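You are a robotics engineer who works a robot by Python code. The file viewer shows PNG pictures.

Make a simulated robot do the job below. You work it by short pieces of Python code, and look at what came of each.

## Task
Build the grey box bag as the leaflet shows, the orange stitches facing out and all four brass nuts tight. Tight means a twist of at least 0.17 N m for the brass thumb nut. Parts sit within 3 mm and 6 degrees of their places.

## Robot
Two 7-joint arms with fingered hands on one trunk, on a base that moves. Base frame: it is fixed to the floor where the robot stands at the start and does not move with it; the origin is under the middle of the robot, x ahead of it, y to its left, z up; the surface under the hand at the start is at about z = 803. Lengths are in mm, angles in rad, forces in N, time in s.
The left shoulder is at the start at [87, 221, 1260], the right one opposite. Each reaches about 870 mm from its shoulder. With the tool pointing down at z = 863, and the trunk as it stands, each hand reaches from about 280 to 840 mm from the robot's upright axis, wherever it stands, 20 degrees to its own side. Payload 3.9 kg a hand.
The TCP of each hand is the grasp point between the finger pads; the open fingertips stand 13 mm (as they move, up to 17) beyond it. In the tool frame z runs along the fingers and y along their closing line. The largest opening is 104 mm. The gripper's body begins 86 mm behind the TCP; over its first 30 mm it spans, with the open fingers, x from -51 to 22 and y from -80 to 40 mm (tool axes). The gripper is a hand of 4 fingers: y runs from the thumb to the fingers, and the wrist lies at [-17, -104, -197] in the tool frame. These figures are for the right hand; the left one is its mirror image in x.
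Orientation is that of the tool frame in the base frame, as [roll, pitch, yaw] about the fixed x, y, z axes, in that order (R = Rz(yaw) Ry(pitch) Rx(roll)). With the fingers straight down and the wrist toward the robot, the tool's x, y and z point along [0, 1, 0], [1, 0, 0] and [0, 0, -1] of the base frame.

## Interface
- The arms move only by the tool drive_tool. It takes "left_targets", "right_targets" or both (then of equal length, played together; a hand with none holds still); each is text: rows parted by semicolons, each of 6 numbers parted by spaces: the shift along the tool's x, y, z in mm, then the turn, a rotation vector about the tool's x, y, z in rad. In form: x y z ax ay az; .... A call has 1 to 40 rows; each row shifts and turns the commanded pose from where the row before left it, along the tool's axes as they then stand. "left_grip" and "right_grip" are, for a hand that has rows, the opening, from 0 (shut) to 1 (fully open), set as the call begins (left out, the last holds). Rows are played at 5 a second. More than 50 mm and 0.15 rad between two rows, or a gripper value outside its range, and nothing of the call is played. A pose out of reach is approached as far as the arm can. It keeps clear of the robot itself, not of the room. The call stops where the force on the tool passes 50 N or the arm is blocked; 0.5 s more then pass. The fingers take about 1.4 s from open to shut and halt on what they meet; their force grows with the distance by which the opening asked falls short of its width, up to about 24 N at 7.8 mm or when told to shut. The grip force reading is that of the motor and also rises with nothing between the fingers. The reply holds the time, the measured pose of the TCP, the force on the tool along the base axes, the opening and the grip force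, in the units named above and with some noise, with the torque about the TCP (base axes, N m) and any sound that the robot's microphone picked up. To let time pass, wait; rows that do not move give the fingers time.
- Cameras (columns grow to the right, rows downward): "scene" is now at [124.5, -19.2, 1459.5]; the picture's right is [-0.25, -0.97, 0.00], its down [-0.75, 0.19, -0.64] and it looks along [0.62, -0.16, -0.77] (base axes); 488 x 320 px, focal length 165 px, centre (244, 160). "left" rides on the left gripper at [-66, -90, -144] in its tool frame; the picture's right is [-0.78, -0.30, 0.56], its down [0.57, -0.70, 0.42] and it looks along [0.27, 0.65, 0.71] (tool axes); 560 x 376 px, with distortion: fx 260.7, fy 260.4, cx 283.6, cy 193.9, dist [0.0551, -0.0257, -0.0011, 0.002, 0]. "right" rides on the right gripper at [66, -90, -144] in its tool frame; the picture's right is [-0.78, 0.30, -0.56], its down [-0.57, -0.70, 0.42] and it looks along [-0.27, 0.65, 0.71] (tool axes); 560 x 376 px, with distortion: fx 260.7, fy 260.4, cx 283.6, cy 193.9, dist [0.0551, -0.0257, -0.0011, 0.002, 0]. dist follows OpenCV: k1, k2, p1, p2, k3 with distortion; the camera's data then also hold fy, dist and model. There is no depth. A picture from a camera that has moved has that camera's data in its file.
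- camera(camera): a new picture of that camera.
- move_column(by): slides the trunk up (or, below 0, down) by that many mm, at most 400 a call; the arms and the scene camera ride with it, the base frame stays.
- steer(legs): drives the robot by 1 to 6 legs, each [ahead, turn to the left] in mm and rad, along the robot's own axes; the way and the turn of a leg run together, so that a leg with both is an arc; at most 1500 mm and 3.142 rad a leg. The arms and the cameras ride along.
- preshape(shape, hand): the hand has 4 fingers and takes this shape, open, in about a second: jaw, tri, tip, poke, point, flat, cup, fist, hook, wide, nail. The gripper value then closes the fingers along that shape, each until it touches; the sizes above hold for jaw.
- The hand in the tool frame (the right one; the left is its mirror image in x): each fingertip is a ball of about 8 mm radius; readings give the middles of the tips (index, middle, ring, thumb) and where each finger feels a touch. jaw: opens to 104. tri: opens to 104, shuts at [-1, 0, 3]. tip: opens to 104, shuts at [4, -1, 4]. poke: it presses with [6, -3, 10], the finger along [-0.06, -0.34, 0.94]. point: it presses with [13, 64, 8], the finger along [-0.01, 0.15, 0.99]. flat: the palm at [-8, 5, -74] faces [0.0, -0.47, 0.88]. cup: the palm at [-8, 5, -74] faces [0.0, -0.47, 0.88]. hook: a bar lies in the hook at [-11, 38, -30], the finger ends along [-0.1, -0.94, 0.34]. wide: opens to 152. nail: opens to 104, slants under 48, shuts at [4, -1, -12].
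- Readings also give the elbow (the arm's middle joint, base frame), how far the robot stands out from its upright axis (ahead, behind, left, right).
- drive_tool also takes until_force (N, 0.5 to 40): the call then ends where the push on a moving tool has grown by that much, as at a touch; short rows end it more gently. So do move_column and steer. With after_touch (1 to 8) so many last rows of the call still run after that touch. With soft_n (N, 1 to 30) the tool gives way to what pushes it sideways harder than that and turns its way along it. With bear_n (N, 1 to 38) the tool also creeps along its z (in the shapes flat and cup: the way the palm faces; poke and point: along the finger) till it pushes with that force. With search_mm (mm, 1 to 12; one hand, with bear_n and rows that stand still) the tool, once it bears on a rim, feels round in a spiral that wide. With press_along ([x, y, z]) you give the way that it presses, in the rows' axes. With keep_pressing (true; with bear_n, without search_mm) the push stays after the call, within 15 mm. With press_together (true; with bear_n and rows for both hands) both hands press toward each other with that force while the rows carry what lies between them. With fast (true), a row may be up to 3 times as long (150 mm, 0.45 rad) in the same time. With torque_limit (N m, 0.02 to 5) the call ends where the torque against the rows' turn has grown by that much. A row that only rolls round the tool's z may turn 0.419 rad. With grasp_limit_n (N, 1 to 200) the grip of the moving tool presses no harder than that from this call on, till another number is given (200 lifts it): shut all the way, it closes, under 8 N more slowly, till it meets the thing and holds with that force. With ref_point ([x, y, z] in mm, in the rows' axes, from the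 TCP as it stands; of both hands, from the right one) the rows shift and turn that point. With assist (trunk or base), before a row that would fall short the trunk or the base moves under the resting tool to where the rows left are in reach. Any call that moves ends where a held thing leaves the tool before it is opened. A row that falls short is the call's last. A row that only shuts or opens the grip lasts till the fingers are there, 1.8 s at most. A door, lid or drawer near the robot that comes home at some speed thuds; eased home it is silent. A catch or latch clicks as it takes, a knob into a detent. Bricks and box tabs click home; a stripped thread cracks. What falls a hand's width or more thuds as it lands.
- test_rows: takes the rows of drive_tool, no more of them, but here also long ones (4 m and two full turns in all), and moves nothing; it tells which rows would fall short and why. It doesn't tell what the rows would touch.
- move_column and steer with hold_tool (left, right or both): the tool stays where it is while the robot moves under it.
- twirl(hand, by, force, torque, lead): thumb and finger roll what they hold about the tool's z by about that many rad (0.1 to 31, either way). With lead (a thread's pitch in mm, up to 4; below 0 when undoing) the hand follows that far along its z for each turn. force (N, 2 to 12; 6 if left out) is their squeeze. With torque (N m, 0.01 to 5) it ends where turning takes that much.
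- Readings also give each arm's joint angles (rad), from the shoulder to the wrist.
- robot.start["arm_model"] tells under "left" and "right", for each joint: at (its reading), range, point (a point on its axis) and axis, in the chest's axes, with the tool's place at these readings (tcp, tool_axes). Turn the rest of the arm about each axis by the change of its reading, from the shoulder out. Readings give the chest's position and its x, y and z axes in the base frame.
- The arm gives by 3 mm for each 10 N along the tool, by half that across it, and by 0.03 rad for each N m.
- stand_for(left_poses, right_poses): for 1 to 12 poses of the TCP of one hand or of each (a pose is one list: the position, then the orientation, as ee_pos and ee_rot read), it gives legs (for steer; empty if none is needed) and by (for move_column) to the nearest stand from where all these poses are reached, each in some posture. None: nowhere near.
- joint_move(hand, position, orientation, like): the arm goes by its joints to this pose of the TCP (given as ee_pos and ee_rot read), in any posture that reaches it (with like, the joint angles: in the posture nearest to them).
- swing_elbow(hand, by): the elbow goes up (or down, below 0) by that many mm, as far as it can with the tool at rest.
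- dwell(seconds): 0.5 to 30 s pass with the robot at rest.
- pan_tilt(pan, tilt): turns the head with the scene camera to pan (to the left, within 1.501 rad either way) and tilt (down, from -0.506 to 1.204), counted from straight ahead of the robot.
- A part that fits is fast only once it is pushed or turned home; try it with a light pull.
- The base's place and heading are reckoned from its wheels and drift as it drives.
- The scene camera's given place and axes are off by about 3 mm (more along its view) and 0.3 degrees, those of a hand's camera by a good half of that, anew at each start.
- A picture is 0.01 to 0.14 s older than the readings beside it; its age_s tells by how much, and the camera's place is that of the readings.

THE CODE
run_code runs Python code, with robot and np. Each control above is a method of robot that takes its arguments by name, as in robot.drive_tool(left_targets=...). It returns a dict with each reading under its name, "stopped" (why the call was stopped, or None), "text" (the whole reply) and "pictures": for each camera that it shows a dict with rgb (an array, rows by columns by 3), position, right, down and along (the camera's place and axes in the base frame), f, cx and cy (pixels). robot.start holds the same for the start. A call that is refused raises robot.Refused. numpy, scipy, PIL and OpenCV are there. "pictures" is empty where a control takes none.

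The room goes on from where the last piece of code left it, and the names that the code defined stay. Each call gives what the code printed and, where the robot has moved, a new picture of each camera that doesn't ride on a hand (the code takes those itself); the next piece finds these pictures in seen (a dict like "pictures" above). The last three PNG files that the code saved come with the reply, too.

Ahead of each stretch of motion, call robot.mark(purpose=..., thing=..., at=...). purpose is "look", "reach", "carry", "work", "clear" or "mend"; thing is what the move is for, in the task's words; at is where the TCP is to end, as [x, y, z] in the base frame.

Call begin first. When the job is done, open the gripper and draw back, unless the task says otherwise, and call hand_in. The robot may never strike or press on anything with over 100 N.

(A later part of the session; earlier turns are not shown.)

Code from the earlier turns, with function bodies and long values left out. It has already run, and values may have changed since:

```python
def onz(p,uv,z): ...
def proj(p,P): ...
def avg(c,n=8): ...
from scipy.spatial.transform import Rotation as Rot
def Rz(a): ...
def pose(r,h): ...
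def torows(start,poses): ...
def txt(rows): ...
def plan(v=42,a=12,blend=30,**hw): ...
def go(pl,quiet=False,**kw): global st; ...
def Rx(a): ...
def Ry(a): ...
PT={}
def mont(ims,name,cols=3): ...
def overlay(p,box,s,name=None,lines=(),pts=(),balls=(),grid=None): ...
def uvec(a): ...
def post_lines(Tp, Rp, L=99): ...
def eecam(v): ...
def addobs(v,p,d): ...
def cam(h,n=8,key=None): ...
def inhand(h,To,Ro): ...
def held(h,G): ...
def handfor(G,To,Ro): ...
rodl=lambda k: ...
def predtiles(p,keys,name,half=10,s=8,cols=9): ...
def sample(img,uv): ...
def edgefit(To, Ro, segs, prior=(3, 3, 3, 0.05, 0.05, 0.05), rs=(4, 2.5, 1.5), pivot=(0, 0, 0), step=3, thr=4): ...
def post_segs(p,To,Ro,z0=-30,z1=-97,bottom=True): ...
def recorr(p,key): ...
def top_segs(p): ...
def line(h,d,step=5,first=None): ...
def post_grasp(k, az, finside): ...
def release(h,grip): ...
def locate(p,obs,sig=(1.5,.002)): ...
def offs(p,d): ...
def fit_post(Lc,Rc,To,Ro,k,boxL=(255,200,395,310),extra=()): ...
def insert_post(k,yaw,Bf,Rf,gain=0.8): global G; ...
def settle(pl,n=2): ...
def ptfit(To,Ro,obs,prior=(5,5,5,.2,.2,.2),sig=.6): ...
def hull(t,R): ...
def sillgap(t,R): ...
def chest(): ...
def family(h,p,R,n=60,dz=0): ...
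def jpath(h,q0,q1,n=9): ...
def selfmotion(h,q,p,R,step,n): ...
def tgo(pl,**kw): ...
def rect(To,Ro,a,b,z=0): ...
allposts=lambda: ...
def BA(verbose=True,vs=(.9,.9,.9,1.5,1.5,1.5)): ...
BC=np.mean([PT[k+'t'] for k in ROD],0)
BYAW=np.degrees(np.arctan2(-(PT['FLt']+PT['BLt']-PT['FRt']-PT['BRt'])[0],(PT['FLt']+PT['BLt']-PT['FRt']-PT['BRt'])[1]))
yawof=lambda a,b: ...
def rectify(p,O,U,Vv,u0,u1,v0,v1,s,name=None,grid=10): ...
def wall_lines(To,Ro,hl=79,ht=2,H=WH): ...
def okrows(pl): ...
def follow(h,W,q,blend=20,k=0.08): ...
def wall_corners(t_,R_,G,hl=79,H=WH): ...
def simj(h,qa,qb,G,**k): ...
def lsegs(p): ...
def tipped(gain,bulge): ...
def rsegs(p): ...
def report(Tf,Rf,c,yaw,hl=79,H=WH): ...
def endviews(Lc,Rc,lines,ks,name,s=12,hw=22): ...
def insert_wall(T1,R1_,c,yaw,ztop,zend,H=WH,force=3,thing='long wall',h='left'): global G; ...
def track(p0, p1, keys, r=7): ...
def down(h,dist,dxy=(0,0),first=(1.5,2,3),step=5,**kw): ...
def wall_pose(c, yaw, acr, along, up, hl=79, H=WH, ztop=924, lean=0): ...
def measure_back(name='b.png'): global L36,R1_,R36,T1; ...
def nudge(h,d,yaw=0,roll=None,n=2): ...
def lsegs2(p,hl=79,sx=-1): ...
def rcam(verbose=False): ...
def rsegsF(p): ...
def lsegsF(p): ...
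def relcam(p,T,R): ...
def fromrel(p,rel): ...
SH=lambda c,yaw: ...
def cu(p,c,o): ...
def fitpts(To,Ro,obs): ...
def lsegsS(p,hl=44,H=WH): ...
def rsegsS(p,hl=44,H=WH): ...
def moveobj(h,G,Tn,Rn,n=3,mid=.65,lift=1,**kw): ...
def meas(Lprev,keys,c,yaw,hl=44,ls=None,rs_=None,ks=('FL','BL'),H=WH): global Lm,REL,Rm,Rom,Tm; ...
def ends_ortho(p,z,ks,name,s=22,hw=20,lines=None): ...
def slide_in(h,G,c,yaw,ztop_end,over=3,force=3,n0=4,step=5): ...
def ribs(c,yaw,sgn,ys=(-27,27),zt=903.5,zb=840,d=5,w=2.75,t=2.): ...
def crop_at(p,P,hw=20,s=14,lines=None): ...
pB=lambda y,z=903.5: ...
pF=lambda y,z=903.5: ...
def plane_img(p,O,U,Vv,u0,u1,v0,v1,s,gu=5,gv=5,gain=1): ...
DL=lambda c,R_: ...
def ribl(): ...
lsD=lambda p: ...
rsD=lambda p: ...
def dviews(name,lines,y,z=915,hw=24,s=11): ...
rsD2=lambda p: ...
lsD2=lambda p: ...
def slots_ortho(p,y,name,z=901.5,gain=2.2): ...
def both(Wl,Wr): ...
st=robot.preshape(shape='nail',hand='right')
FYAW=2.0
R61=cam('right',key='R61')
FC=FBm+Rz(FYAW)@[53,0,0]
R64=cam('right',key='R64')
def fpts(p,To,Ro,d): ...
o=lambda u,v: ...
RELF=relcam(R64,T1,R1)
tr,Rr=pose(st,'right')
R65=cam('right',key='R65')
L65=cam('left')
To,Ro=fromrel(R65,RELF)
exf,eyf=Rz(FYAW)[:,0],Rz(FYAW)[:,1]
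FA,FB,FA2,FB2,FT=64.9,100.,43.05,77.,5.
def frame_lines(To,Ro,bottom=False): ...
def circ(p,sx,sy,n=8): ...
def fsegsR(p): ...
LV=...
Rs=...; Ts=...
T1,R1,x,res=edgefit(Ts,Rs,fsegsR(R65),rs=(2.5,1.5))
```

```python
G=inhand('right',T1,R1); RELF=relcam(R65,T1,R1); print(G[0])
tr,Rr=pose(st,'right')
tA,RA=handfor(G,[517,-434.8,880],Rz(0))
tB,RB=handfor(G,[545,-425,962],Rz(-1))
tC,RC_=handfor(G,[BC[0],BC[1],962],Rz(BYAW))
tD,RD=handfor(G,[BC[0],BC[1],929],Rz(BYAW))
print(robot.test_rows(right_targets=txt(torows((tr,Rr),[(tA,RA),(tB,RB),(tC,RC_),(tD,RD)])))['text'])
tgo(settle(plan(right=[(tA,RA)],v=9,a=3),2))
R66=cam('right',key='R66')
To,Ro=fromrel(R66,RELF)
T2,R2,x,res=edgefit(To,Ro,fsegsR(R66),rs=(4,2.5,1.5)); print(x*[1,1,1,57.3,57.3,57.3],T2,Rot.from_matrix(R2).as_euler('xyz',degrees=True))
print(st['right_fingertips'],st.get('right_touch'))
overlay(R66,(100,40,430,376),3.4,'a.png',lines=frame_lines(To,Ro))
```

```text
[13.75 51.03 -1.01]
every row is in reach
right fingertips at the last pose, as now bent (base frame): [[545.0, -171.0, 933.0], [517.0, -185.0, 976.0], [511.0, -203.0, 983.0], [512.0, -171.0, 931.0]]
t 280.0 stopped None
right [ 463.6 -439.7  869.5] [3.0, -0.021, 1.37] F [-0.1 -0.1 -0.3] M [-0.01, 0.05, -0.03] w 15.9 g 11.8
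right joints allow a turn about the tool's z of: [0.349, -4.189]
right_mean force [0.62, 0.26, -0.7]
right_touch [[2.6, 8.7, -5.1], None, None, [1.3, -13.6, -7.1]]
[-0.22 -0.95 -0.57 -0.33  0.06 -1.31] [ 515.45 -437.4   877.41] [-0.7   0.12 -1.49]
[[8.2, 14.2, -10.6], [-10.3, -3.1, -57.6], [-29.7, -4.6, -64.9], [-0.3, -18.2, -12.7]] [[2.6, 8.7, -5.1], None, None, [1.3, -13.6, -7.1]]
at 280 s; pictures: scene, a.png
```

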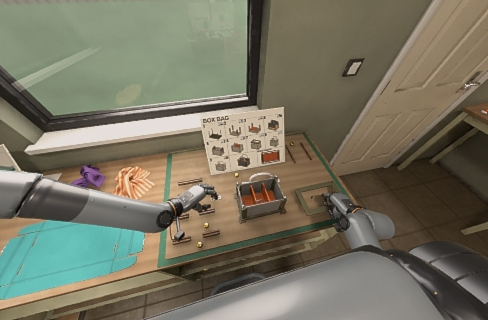

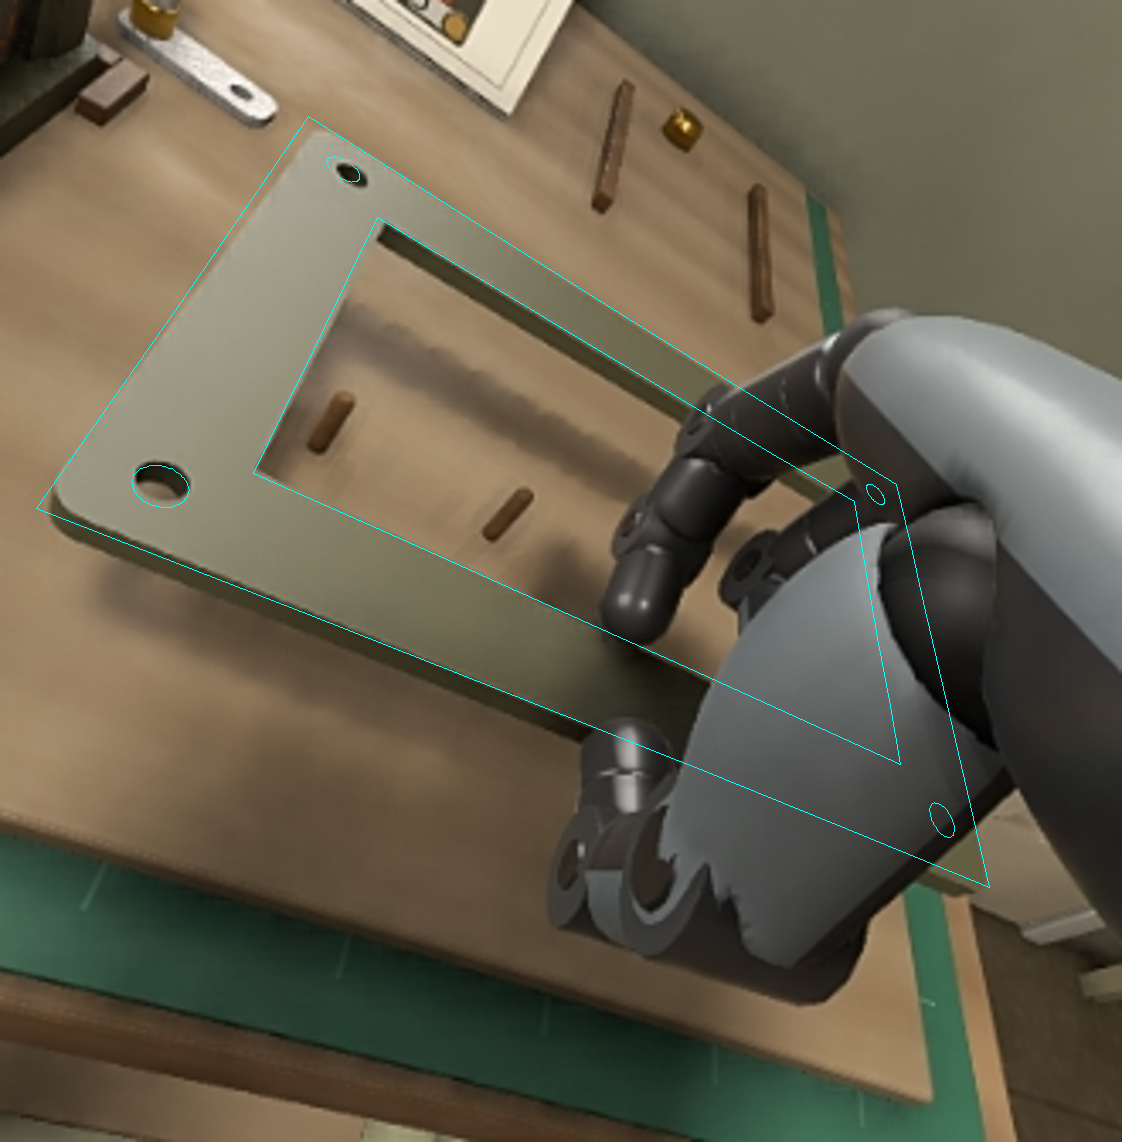

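```python
G=inhand('right',T2,R2); RELF=relcam(R66,T2,R2)
tB,RB=handfor(G,[530,-425,966],Rz(-1.5))
tM,RM=handfor(G,[575,-240,968],Rz(BYAW))
tC,RC_=handfor(G,[BC[0],BC[1],960],Rz(BYAW))
tgo(settle(plan(right=[(tB,RB),(tM,RM),(tC,RC_)],v=22,a=5,blend=25),3))
print(st['right_fingertips'],st.get('right_touch'))
R67=cam('right',key='R67')
KV=['h1R','lfTR','lfTL','h2L']
def lcam():
    q=dict(LV); q['rgb']=avg('left')['rgb']; return locate(q,track(LV,q,KV),sig=(.7,.001))
L67=lcam()
To,Ro=fromrel(R67,RELF)
T2,R2,x,res=edgefit(To,Ro,fsegsR(R67),rs=(4,2.5,1.5)); print(x*[1,1,1,57.3,57.3,57.3],T2,Rot.from_matrix(R2).as_euler('xyz',degrees=True))
rodl=lambda:[(np.array([PT[k+'t'],PT[k+'t']-[0,0,19]]),(255,0,0)) for k in ('FL','FR','BL','BR')]
overlay(R67,(0,0,560,376),2.5,'a.png',lines=frame_lines(T2,R2)+rodl())
overlay(L67,(270,10,510,210),5,'b.png',lines=frame_lines(T2,R2,True)+rodl())
```

```text
t 284.5 stopped None
right [ 531.6 -174.9  955.7] [2.999, -0.045, 1.361] F [-0.5 -0.2 -1.1] M [-0.01, 0.03, 0.0] w 15.8 g 12.2
right joints allow a turn about the tool's z of: [0.349, -5.585]
right_mean force [-0.16, -0.23, -0.84]
right_touch [[3.3, 9.1, -4.6], None, None, [0.7, -13.5, -7.5]]
[[7.4, 14.5, -11.8], [-10.3, -3.1, -57.6], [-29.7, -4.6, -64.9], [-0.3, -18.2, -12.7]] [[3.3, 9.1, -4.6], None, None, [0.7, -13.5, -7.5]]
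tracked ['h1R', 'lfTR', 'lfTL', 'h2L']
locate [ 0.2  -0.02 -0.02  0.29 -0.12 -0.21] [0.26 0.08 0.3  0.19]
[-0.29 -0.39 -0.38 -0.76  0.61 -0.39] [ 583.13 -173.64  963.58] [-0.13  0.4  -2.4 ]
at 285 s; pictures: scene, a.png, b.png
```

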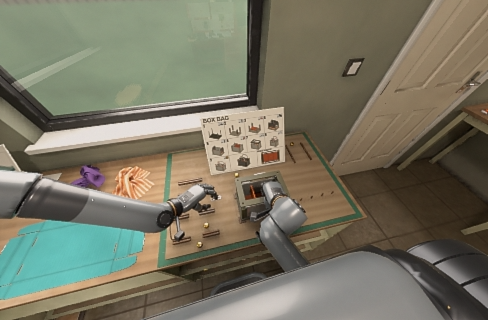

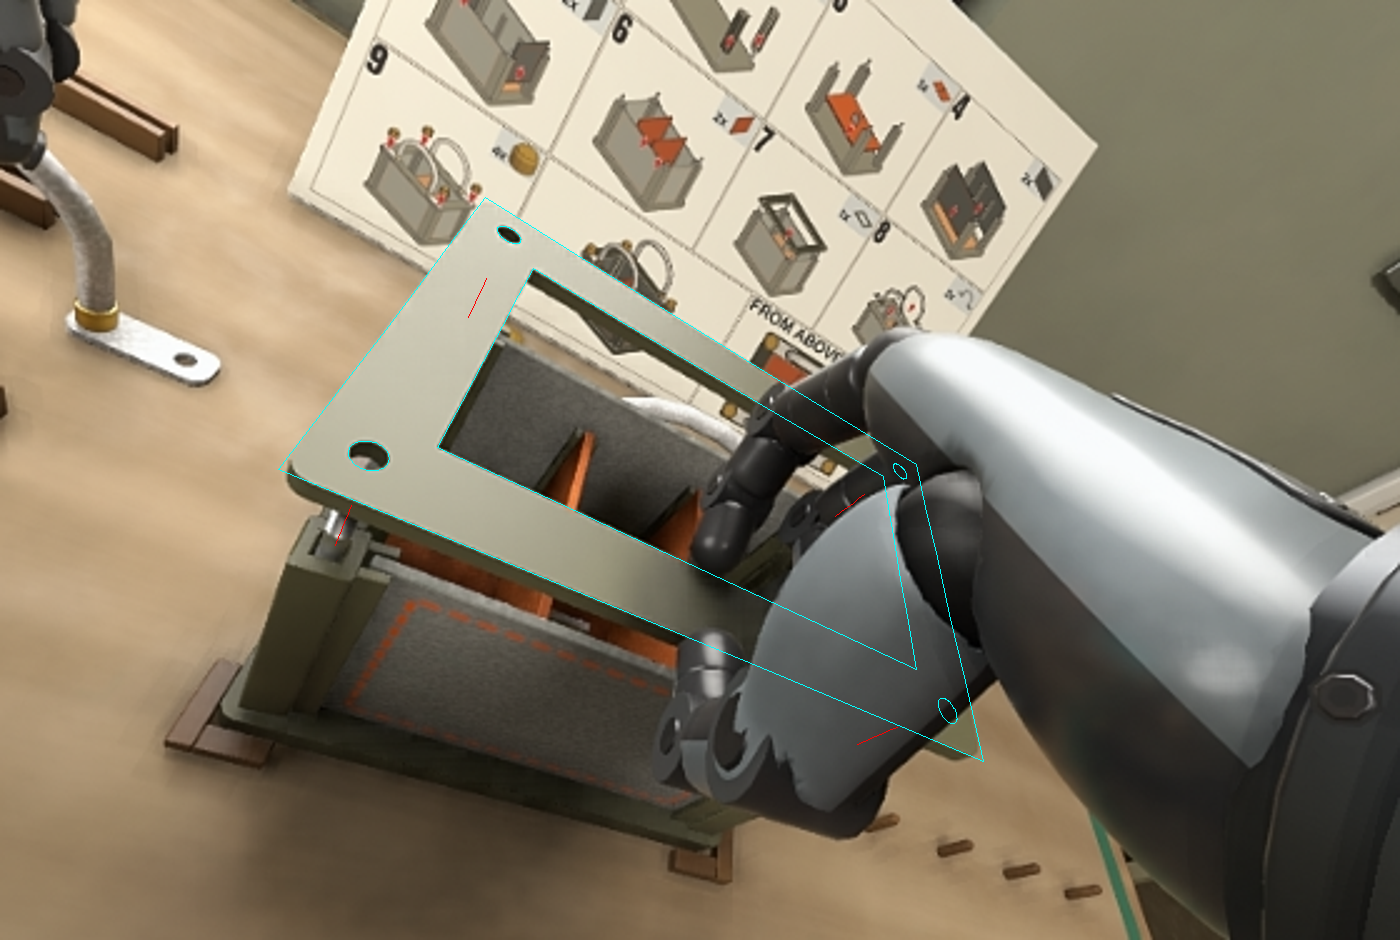

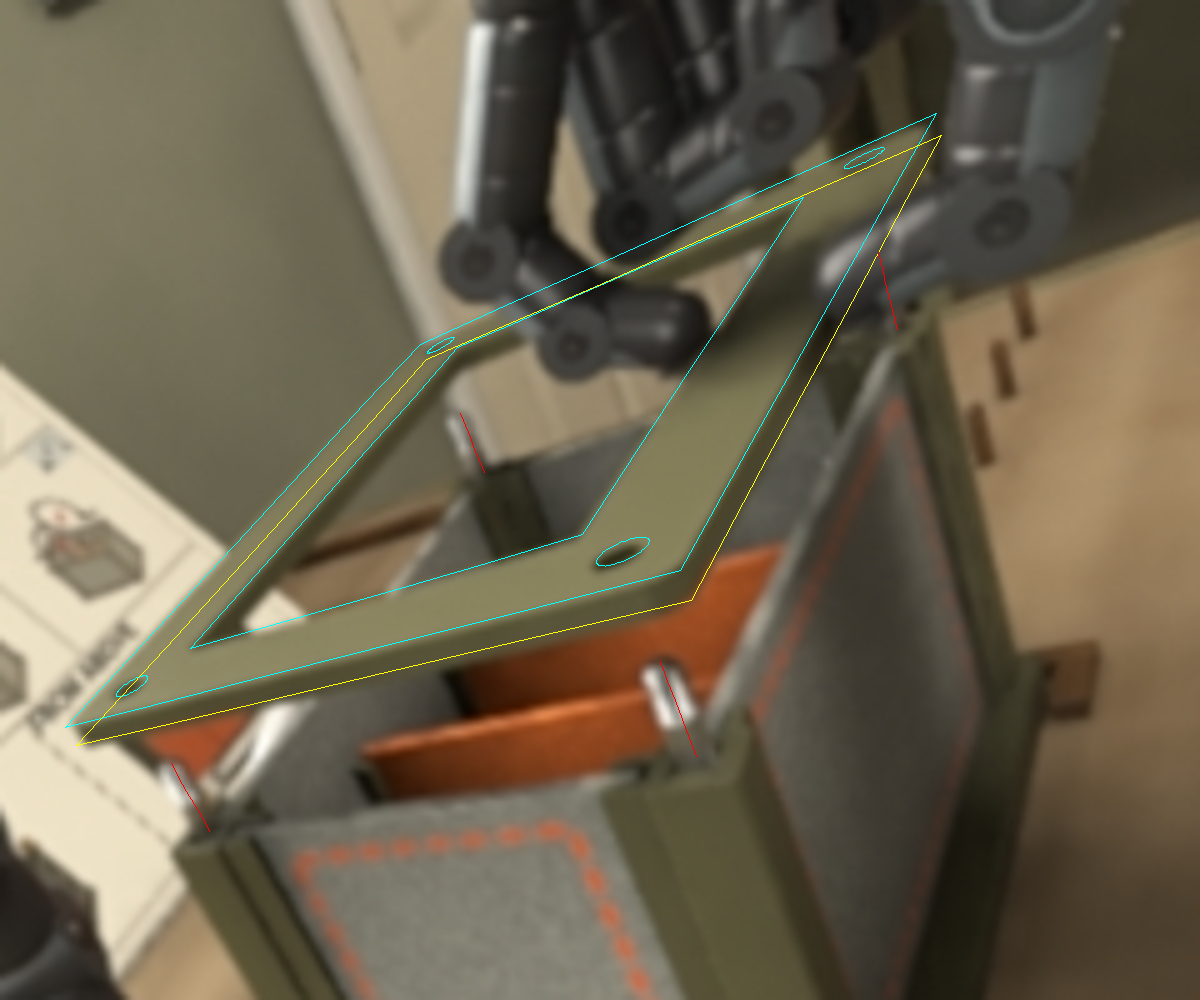

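```python
predtiles(R67,['h1R','lfTR'],'a.png',half=12,s=8,cols=7)
u=proj(R67,np.r_[PT['FLt'][:2],924])[0].astype(int)
overlay(R67,(u[0]-25,u[1]-30,u[0]+35,u[1]+25),16,'b.png',lines=allposts()+rodl())
```

```text
at 285 s; pictures: a.png, b.png
```

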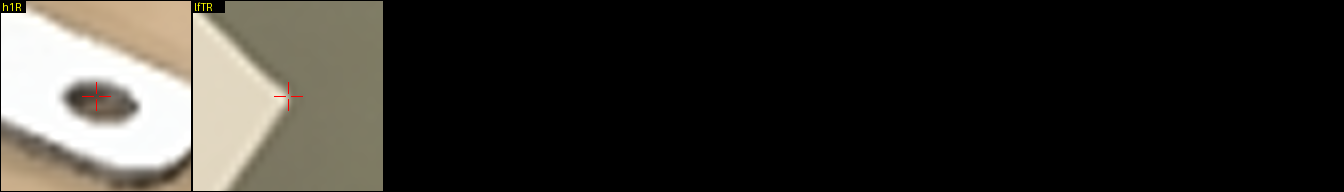

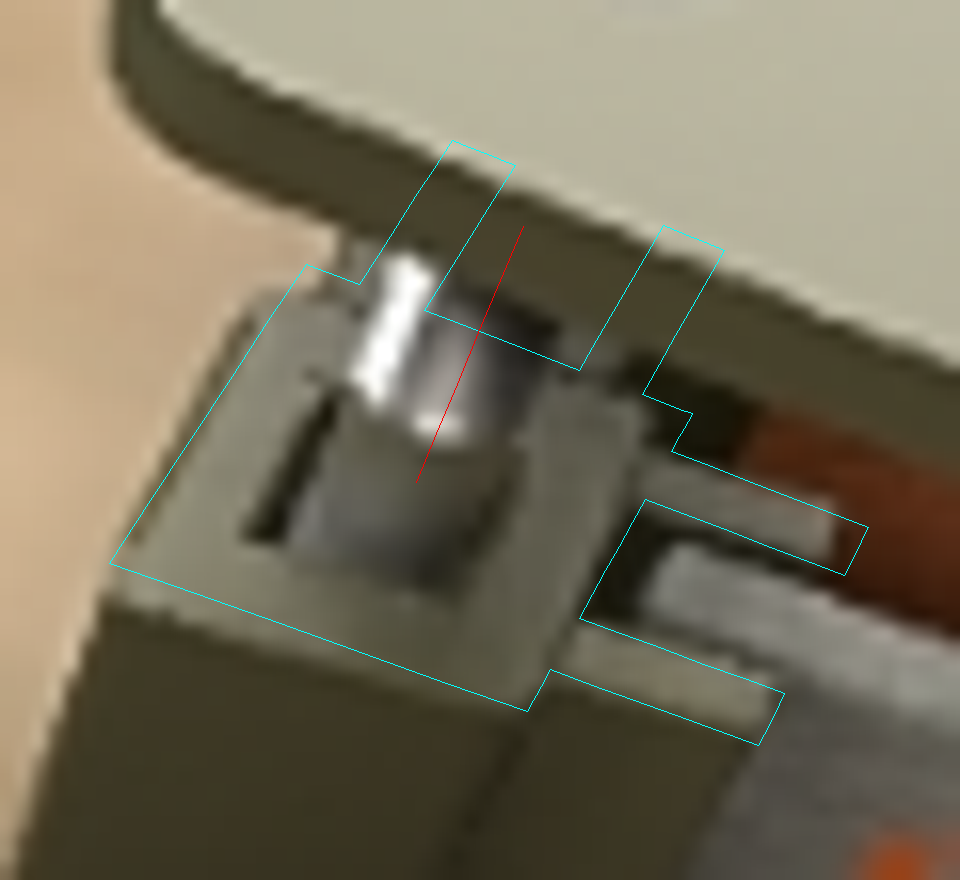

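```python
for k in ('FL','FR','BL','BR'): PT[k+'p']=np.r_[PT[k+'t'][:2],924]
R67c=locate(R67,offs(R67,{'FLp':(-9,9),'h1R':(4,6),'lfTR':(1,4)}))
def fsegsL(p): return [(p,[-FA,90,-FT],[-FA,15,-FT]),(p,[-55,FB,-FT],[55,FB,-FT]),(p,[-55,FB,0],[55,FB,0]),(p,[-40,FB2,0],[40,FB2,0]),(p,[-FA2,74,0],[-FA2,20,0]),(p,[FA,90,0],[FA,-90,0]),(p,[FA2,60,-FT],[FA2,-74,-FT]),(p,[-FA,90,0],[-FA,15,0])]
def frep(T,R):
    for k,(sx,sy) in {'FL':(-1,1),'FR':(-1,-1),'BL':(1,1),'BR':(1,-1)}.items():
        d=T+R@[sx*53,sy*88,-FT]-PT[k+'t']; print(k,d.round(1),end='  ')
    print('rot',Rot.from_matrix(Rz(-BYAW)@R).as_euler('xyz',degrees=True))
To,Ro=fromrel(R67c,relcam(R67,T2,R2)); frep(To,Ro)
T3,R3,x,res=edgefit(To,Ro,fsegsR(R67c)+fsegsL(L67),rs=(2,1.5,1.2)); frep(T3,R3); print(res[-8:])
T4,R4,x,res=edgefit(To,Ro,fsegsL(L67),rs=(2,1.5,1.2)); frep(T4,R4)
def rodcirc(): 
    a=np.linspace(0,2*np.pi,13); return [(np.c_[3*np.cos(a),3*np.sin(a),0*a]+PT[k+'t']-[0,0,z],(255,0,0)) for k in ('FL','FR','BL','BR') for z in (0,11)]
mont([crop_at(L67,PT[k+'t']+[0,0,-2],20,13,allposts()+rodcirc()+frame_lines(T3,R3,True)) for k in ('BR','FR','BL','FL')],'a.png',2)
```

```text
locate [ 0.44 -0.53  1.03  1.14  0.61  1.72] [0.29 0.43 0.03]
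FL [-0.3  0.3 16.5]  FR [-1.1  0.3 16.9]  BL [-0.5 -0.8 16. ]  BR [-1.3 -0.2 16.2]  rot [-0.07  0.44 -0.26]
FL [ 1.6  0.5 14.1]  FR [ 1.   0.4 13.9]  BL [ 1.4 -0.6 14.8]  BR [ 0.8  0.  14.4]  rot [ 0.12 -0.22 -0.21]
[(2, 0.09), (31, 0.65), (34, -0.21), (22, -0.15), (10, -0.22), (30, -0.3), (13, -0.83), (15, -0.61)]
FL [-1.2  5.  16.6]  FR [-4.8  5.1 17.5]  BL [-1.4  2.1 15.6]  BR [-5.1  2.9 16.3]  rot [-0.26  0.7  -1.19]
at 285 s; pictures: a.png
```

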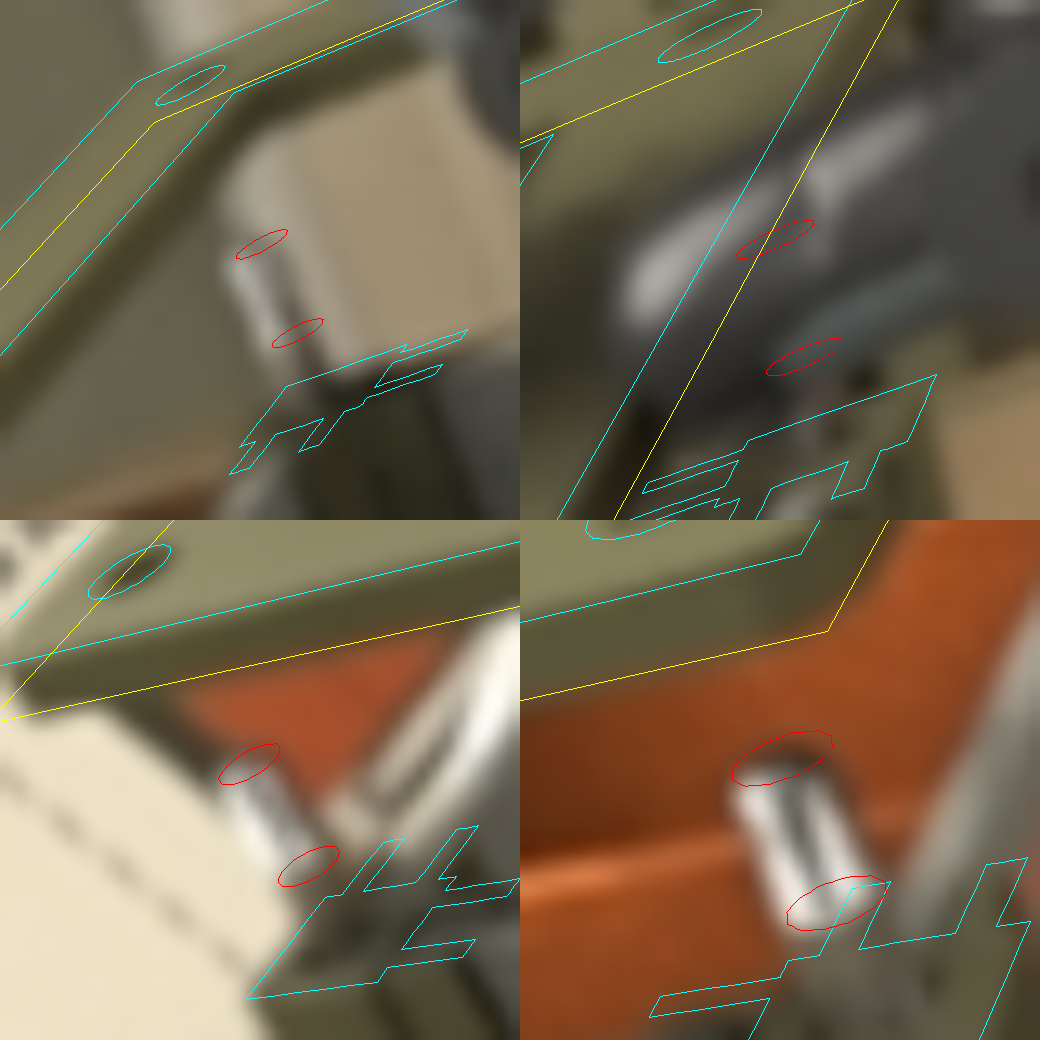

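```python
RELF=relcam(R67c,To,Ro)
tr,Rr=pose(st,'right'); Rn=Rz(.2)@Rr
P=[(tr+[-.6,0,-z],Rn) for z in (2,5,8.5,11)]
go(settle({'right_targets':txt(torows((tr,Rr),P))},3),until_force=2)
def fmeas(Rprev,name='a.png'):
    global Rm,Lm,Tm,Rom
    Rq=cam('right'); Lm=lcam()
    Rm=locate(Rq,track(Rprev,Rq,['h1R','lfTR','FLq','jFL']))
    To,Ro=fromrel(Rm,RELF)
    Ta,Ra,x,res=edgefit(To,Ro,fsegsR(Rm),rs=(3,2,1.2)); print('slip',x*[1,1,1,57.3,57.3,57.3]); frep(Ta,Ra)
    Tm,Rom,x,res=edgefit(Ta,Ra,fsegsR(Rm)+fsegsL(Lm),rs=(2,1.5,1.2)); frep(Tm,Rom)
    ln=allposts()+rodcirc()+frame_lines(Tm,Rom,True)
    mont([crop_at(Lm,PT[k+'t']+[0,0,-2],20,10,ln) for k in ('BR','BL','FL')]+[crop_at(Rm,PT[k+'t']+[0,0,-2],h,200//h,ln) for k,h in (('FL',25),('BL',20),('FR',25))],name,3)
    return Ta,Ra
PT['FLq']=PT['FLp']+Rz(BYAW)@[-7.5,0,0]
PT['jFL']=np.ravel(onz(R67c,np.array([166,742])/2.5,819))
Ta,Ra=fmeas(R67c)
```

```text
t 286.1 stopped None
right [ 530.3 -175.9  943.3] [2.999, -0.045, 1.361] F [-0.2  0.7 -0.5] M [0.0, 0.03, 0.01] w 16.1 g 12.3
right joints allow a turn about the tool's z of: [0.349, -5.585]
right_mean force [-0.09, -0.44, -0.99]
right_touch [[2.8, 8.9, -6.2], None, None, [-0.2, -13.0, -7.1]]
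tracked ['h1R', 'lfTR', 'lfTL', 'h2L']
locate [ 0.07 -0.17 -0.03 -0.    0.   -0.09] [0.07 0.06 0.13 0.14]
tracked ['h1R', 'lfTR', 'FLq', 'jFL']
locate [0.62 0.14 2.02 1.63 0.24 1.7 ] [0.3  0.04 0.26 0.09]
slip [-2.57 -0.36  1.82  0.3   0.25 -0.16]
FL [-3.7 -0.2  7.7]  FR [-5.  -0.2  7. ]  BL [-3.9 -1.6  6.7]  BR [-5.2 -1.   5.9]  rot [ 0.25  0.68 -0.41]
FL [-3.2 -0.1  6.9]  FR [-4.4 -0.1  5.9]  BL [-3.3 -1.6  6.5]  BR [-4.6 -0.9  5.4]  rot [ 0.36  0.34 -0.42]
at 286 s; pictures: scene, a.png
```

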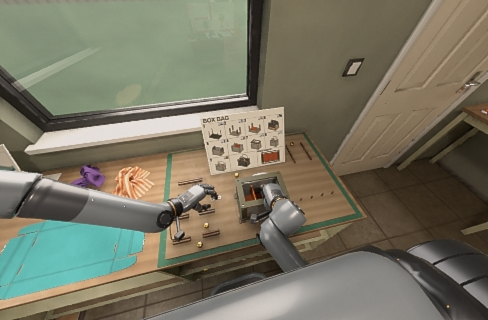

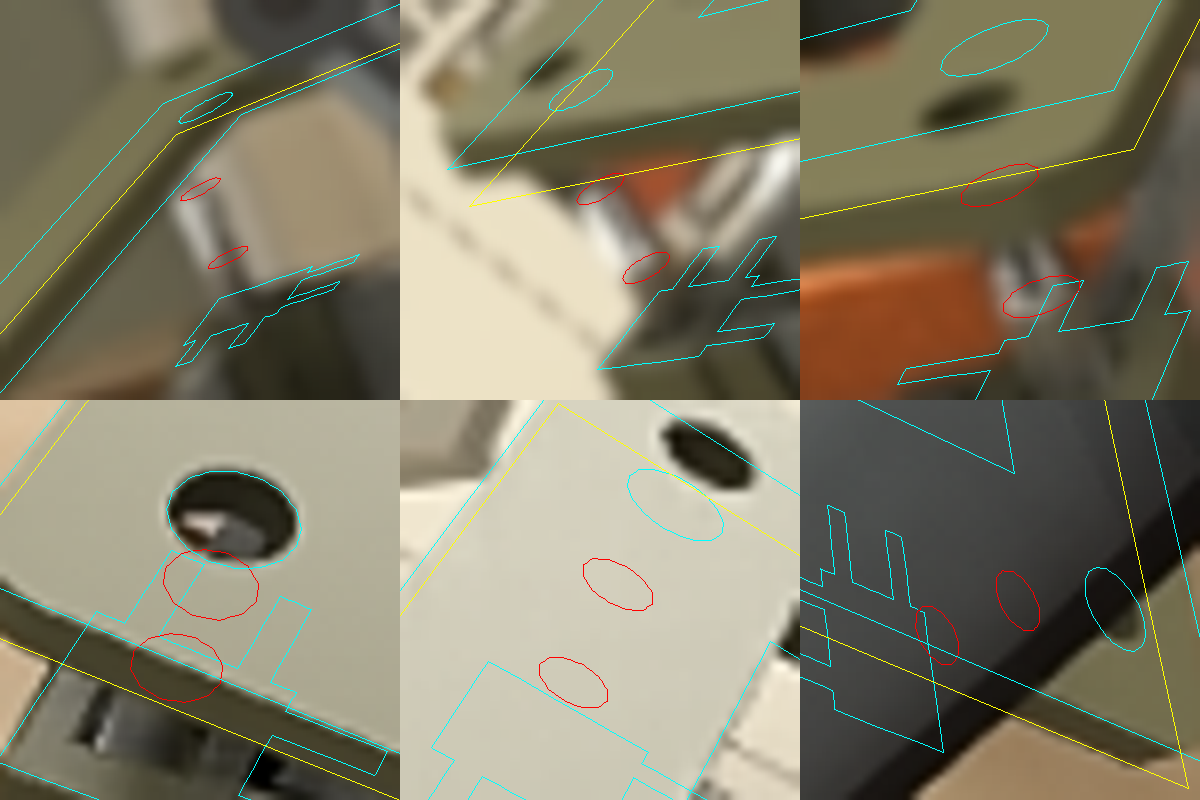

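```python
Rq=cam('right'); Lq=lcam()
print(np.abs(Rq['rgb'].astype(float)-Rm['rgb']).max(),np.abs(Rq['rgb'].astype(float)-Rm['rgb']).mean())
def tilept(p,P,hw,s,uv): 
    u=proj(p,P)[0].astype(int); return u-hw+np.array(uv)/s
z2=np.array([0,0,-2])
obs=fpts(Lm,0,0,{'BR':tilept(Lm,PT['BRt']+z2,20,10,(186,65)),'BL':tilept(Lm,PT['BLt']+z2,20,10,(148,67)),'FL':tilept(Lm,PT['FLt']+z2,20,10,(168,107))})+fpts(Rm,0,0,{'FL':tilept(Rm,PT['FLt']+z2,25,8,(232,117)),'BL':tilept(Rm,PT['BLt']+z2,20,10,(309,55))})
Ts,Rs=ptfit(Tm,Rom,obs,prior=(8,8,8,.2,.2,.2)); frep(Ts,Rs)
Ta,Ra,x,res=edgefit(Ts,Rs,fsegsR(Rm),rs=(2,1.2)); frep(Ta,Ra)
Tm,Rom,x,res=edgefit(Ts,Rs,fsegsR(Rm)+fsegsL(Lm),rs=(2,1.5,1.2)); frep(Tm,Rom)
overlay(Rm,(100,60,420,330),3.6,'a.png',lines=frame_lines(Tm,Rom)+rodcirc())
overlay(Lm,(270,10,510,210),5,'b.png',lines=frame_lines(Tm,Rom,True)+rodcirc())
```

```text
tracked ['h1R', 'lfTR', 'lfTL', 'h2L']
locate [ 0.05 -0.15 -0.02 -0.06 -0.03 -0.15] [0.07 0.09 0.13 0.15]
5.0 1.3595918819655521
ptfit [ 2.    0.02  1.22 -1.17 -4.13 -0.69] [0.11 0.22 0.16 0.1  0.17]
FL [0.4 0.3 2.8]  FR [-3.   0.4  4.8]  BL [-0.1 -2.3 10.2]  BR [-3.5 -1.6 12. ]  rot [-0.61 -3.85 -1.08]
FL [-0.5  0.2  4.1]  FR [-3.8  0.2  6.3]  BL [-0.9 -2.4 10.8]  BR [-4.3 -1.7 12.8]  rot [-0.67 -3.46 -1.06]
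FL [1.  0.3 2.3]  FR [-2.2  0.4  4. ]  BL [ 0.5 -2.2 10. ]  BR [-2.8 -1.5 11.5]  rot [-0.52 -4.02 -1.02]
at 286 s; pictures: a.png, b.png
```

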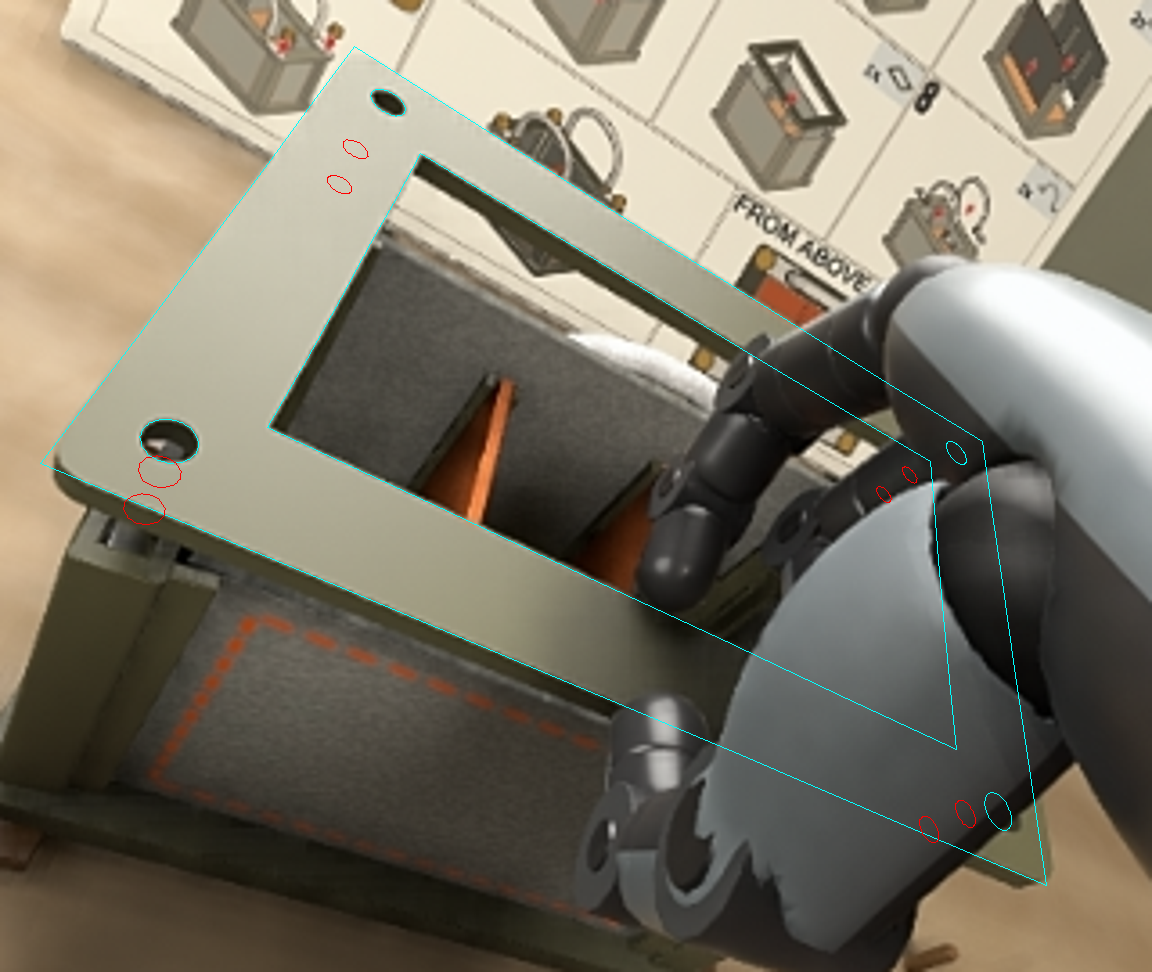

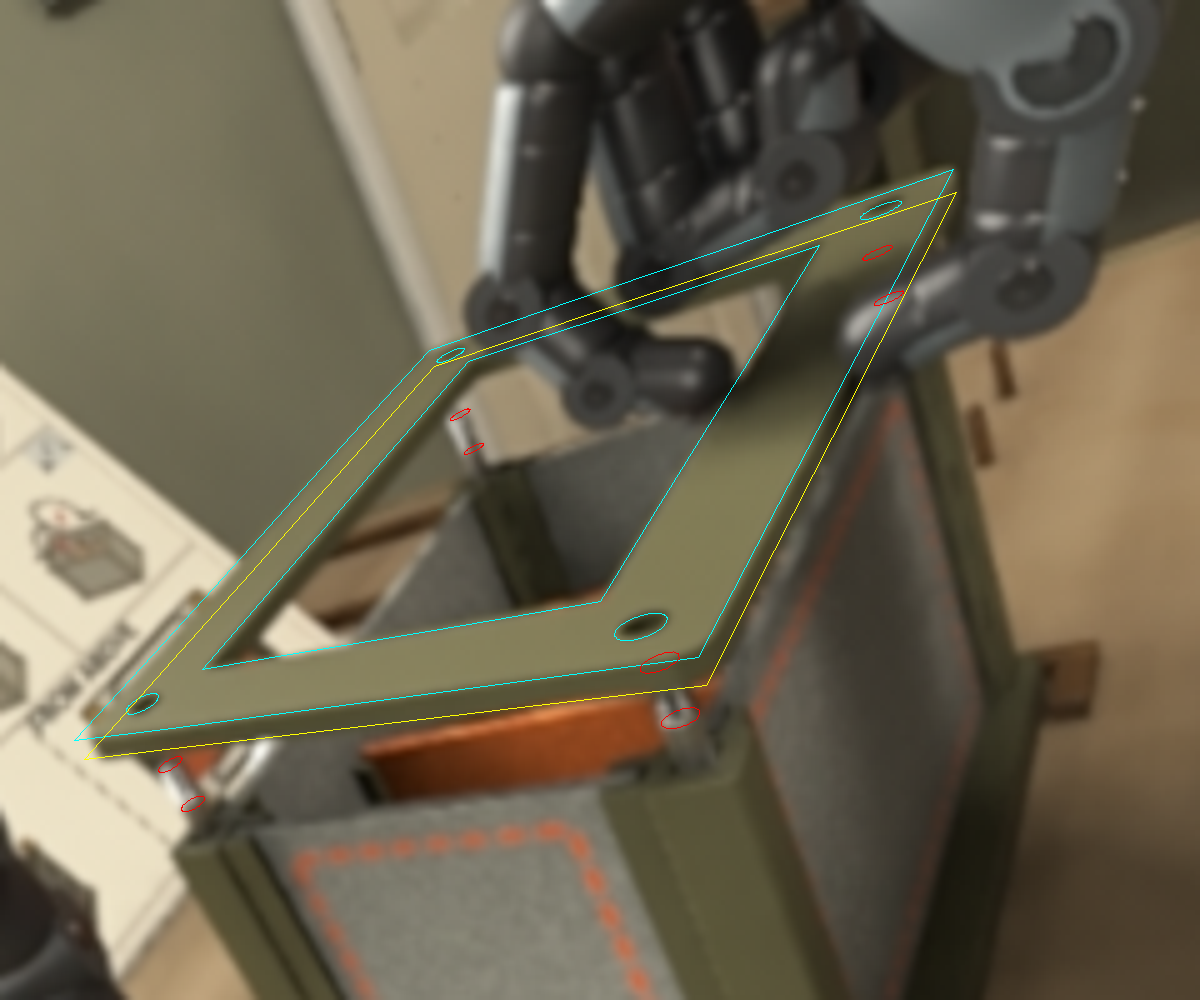

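```python
def fpose(FLoff,roll=0,pitch=0,yaw=0):
    R=Rz(BYAW+yaw)@Ry(pitch)@Rx(roll); c=np.r_[BC[:2],943]+Rz(BYAW)@[-53,88,0]+np.array(FLoff,float)
    return c-R@[-53,88,-FT],R
Tx,Rx_=Ts*.4+Tm*.6,Rom
G=inhand('right',Tx,Rx_); RELF=relcam(Rm,Ta,Ra)
Tn,Rn=fpose([0.2,0,2.0],pitch=-1.5); frep(Tn,Rn)
moveobj('right',G,Tn,Rn,n=3)
def fmeas(Rprev,name='a.png'):
    global Rm,Lm,Tm,Rom,Ta,Ra
    Rq=cam('right'); Lm=lcam()
    Rm=locate(Rq,track(Rprev,Rq,['h1R','lfTR','FLq','jFL']))
    To,Ro=fromrel(Rm,RELF); best=None
    for dp in (0,-2,2,-4,4):
        Rp=Ro@Ry(dp); Tp=To+Ro@[-54,0,0]-Rp@[-54,0,0]
        T_,R_,x,res=edgefit(Tp,Rp,fsegsR(Rm),rs=(3,2,1.2)); sc_=sum(n*(abs(m)<.5) for n,m in res)
        if best is None or sc_>best[0]: best=(sc_,T_,R_)
    _,Ta,Ra=best; print('score',best[0],'slip',Ro.T@(Ta-To),Rot.from_matrix(Ro.T@Ra).as_euler('xyz',degrees=True)); frep(Ta,Ra)
    Tm,Rom,x,res=edgefit(Ta,Ra,fsegsR(Rm)+fsegsL(Lm),rs=(2,1.5,1.2)); frep(Tm,Rom)
    ln=rodcirc()+frame_lines(Tm,Rom,True)
    mont([crop_at(Lm,PT[k+'t']+[0,0,-2],20,10,ln) for k in ('BR','BL','FL')]+[crop_at(Rm,PT[k+'t']+[0,0,-2],h,200//h,ln) for k,h in (('FL',25),('BL',20),('FR',25))],name,3)
fmeas(Rm); print(st['right_fingertips'],st.get('right_touch'))
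```

```text
FL [0.3 0.2 1.8]  FR [0.3 0.1 1.9]  BL [ 0.1 -0.4  4.8]  BR [0.1 0.1 4.8]  rot [-0.  -1.5 -0. ]
t 287.2 stopped None
right [ 533.8 -175.1  941.8] [3.038, -0.036, 1.384] F [ 0.  -0.5 -1.3] M [-0.01, 0.07, 0.0] w 16.1 g 12.3
right joints allow a turn about the tool's z of: [0.349, -5.585]
right_mean force [0.2, 0.18, -0.55]
right_touch [[3.0, 7.9, -5.6], None, None, [-1.4, -13.4, -6.4]]
tracked ['h1R', 'lfTR', 'lfTL', 'h2L']
locate [-0.06  0.19  0.06 -0.03  0.    0.09] [0.1  0.07 0.11 0.17]
tracked ['h1R', 'lfTR', 'FLq', 'jFL']
locate [-1.35 -0.93  1.22  2.09  1.93  0.53] [0.24 0.12 0.33 0.29]
score 244 slip [ 0.03 -0.03  0.07] [-0.49 -0.25 -0.06]
FL [-1.2 -0.1  0.6]  FR [-0.5 -0.2  4.7]  BL [-1.3 -0.3  3.3]  BR [-0.7  0.2  7.3]  rot [-1.31 -1.34  0.24]
FL [-0.   0.  -1.1]  FR [ 0.6 -0.   2.8]  BL [-0.2 -0.2  2.5]  BR [0.4 0.4 6.2]  rot [-1.23 -1.8   0.23]
[[8.1, 13.7, -12.1], [-10.3, -3.1, -57.6], [-29.7, -4.6, -64.9], [0.4, -18.9, -13.5]] [[3.0, 7.9, -5.6], None, None, [-1.4, -13.4, -6.4]]
at 287 s; pictures: scene, a.png
```

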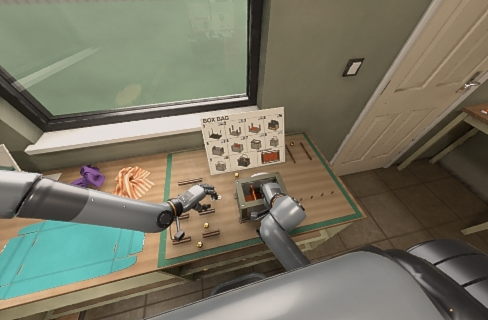

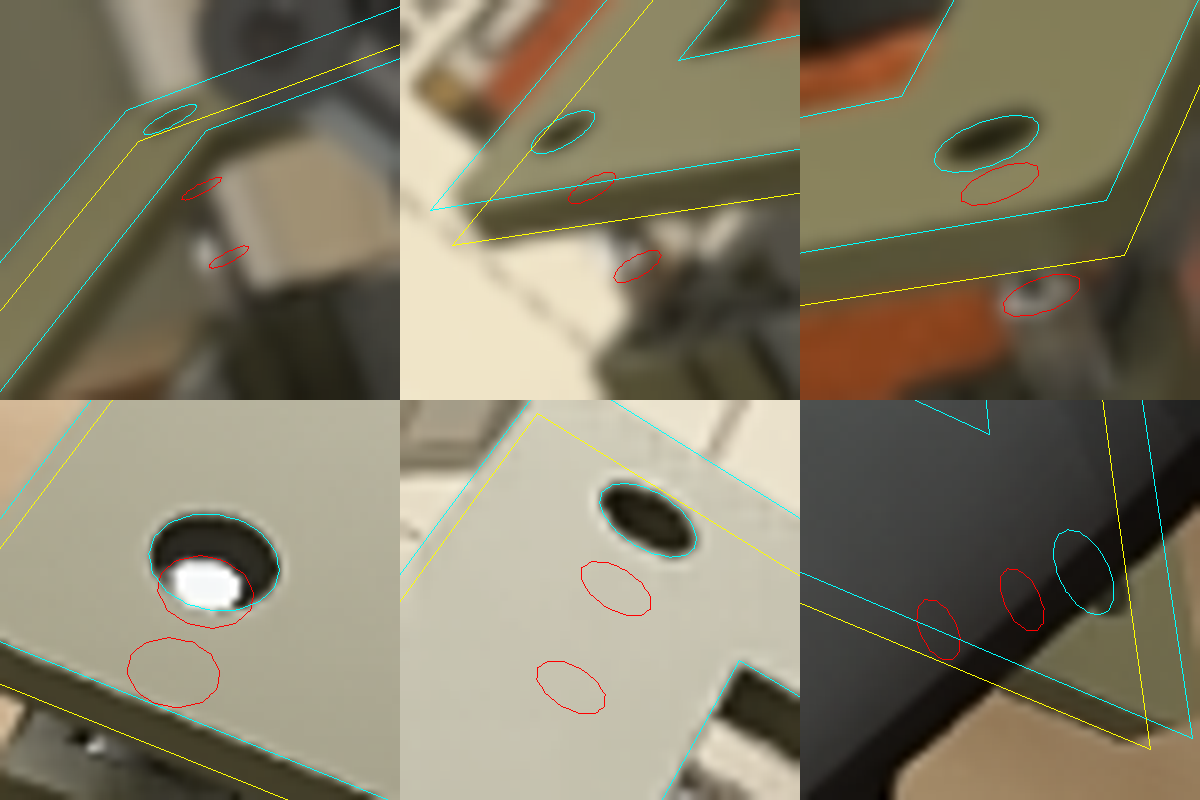

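```python
G=inhand('right',Tm,Rom); RELF=relcam(Rm,Ta,Ra)
t1,r1=handfor(G,*fpose([0.1,0,-1.2],pitch=-1.5,roll=-.5)); t2,r2=handfor(G,*fpose([0.1,0,-2.7],pitch=-1.2,roll=-.1)); t3,r3=handfor(G,*fpose([0.1,0,-5],pitch=-.7))
tr,Rr=pose(st,'right'); print(t3-tr)
go(settle({'right_targets':txt(torows((tr,Rr),[(t1,r1),((t1+t2)/2,r2),(t2,r2),((t2+t3)/2,r3),(t3,r3)]))},2),until_force=2)
fmeas(Rm); print(st['right_fingertips'],st.get('right_touch'))
```

```text
[-0.18  0.21 -6.13]
t 288.8 stopped None
right [ 532.7 -172.8  937.5] [3.066, -0.057, 1.377] F [0.  0.8 0. ] M [0.06, 0.04, 0.01] w 16.1 g 12.0
right joints allow a turn about the tool's z of: [0.349, -5.585]
right_mean force [-0.1, -0.02, -0.49]
right_touch [[2.9, 8.9, -5.6], None, None, [-0.7, -12.8, -7.1]]
tracked ['h1R', 'lfTR', 'lfTL', 'h2L']
locate [-0.06 -0.17  0.02  0.05 -0.06 -0.27] [0.05 0.03 0.14 0.01]
tracked ['h1R', 'lfTR', 'jFL']
locate [-0.13 -2.18  0.2  -0.84 -0.12  0.07] [0.08 0.03 0.14]
score 243 slip [-0.03  0.04  0.19] [-0.45 -0.29  0.03]
FL [-0.3  0.4 -3. ]  FR [-0.5  0.3 -1.4]  BL [-0.4 -0.5 -2.1]  BR [-0.7  0.1 -0.6]  rot [-0.49 -0.35 -0.1 ]
FL [ 0.4  0.5 -3.9]  FR [ 0.1  0.4 -2.6]  BL [ 0.2 -0.4 -2.5]  BR [-0.1  0.2 -1.3]  rot [-0.41 -0.62 -0.1 ]
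[[8.1, 13.7, -12.1], [-10.3, -3.1, -57.6], [-29.7, -4.6, -64.9], [0.4, -18.9, -13.5]] [[2.9, 8.9, -5.6], None, None, [-0.7, -12.8, -7.1]]
at 289 s; pictures: scene, a.png
```

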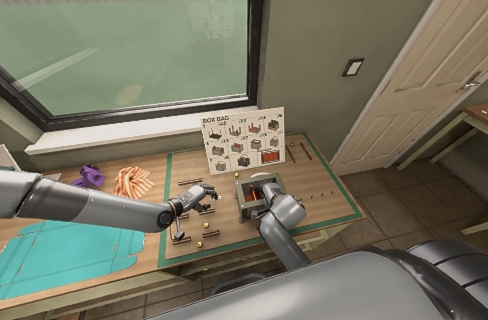

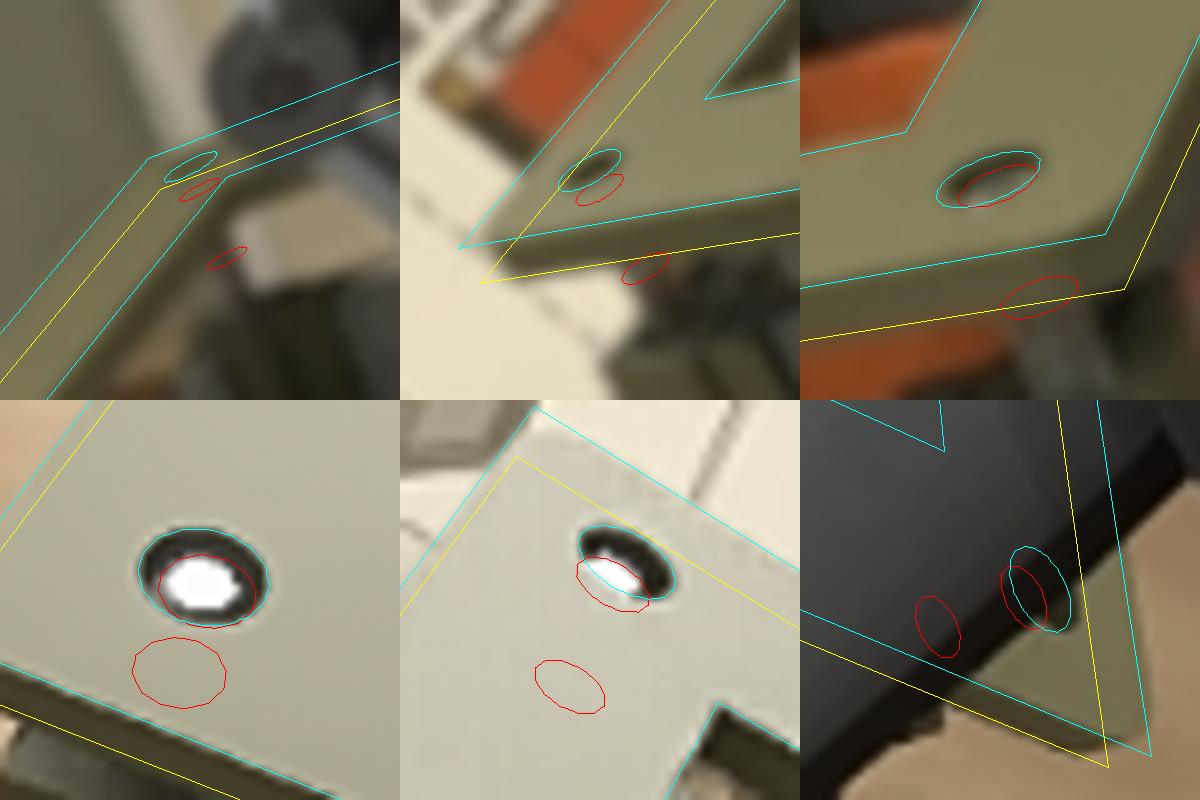

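```python
RELF=relcam(Rm,Ta,Ra)
tr,Rr=pose(st,'right')
go({'right_targets':txt(torows((tr,Rr),[(tr+[0,-.2,-z],Rr) for z in (2,5,8.5,12,15,17.5,19.5)]))},until_force=2.5)
fmeas(Rm); print(st['right_fingertips'],st.get('right_touch'))
```

```text
t 290.7 stopped stopped in row 7 (right hand): the force on the tool changed by as much as was asked; the commanded pose now lies on the row's line, as far along as the tool got
right [ 531.7 -174.3  923.4] [3.066, -0.057, 1.377] F [-0.3  0.3  1.5] M [-0.02, 0.04, -0.03] w 14.7 g 12.2
right joints allow a turn about the tool's z of: [0.349, -5.585]
stopped in row 7 (right hand): the force on the tool changed by as much as was asked; the commanded pose now lies on the row's line, as far along as the tool got
right_touch [[3.2, 7.4, -6.2], None, None, [1.5, -13.4, -4.0]]
tracked ['h1R', 'lfTR', 'lfTL', 'h2L']
locate [-0.14 -0.18  0.01 -0.04 -0.02 -0.2 ] [0.05 0.12 0.15 0.05]
tracked ['h1R', 'lfTR', 'jFL']
locate [ 0.78 -0.97 -0.26 -0.17 -0.09 -0.32] [0.03 0.04 0.06]
score 237 slip [-0.28  0.28 -0.83] [0.47 0.33 0.42]
FL [ -1.3   0.1 -17.4]  FR [ -0.4   0.  -17.3]  BL [ -1.4   0.  -17.1]  BR [ -0.5   0.5 -17.2]  rot [ 0.02 -0.01  0.3 ]
FL [ -0.8   0.2 -18.1]  FR [  0.1   0.1 -18.1]  BL [ -0.9   0.1 -17.5]  BR [ -0.1   0.6 -17.6]  rot [ 0.03 -0.21  0.28]
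[[8.1, 13.7, -12.1], [-10.3, -3.1, -57.6], [-29.7, -4.6, -64.9], [0.2, -18.6, -11.9]] [[3.2, 7.4, -6.2], None, None, [1.5, -13.4, -4.0]]
at 291 s; pictures: scene, a.png
```

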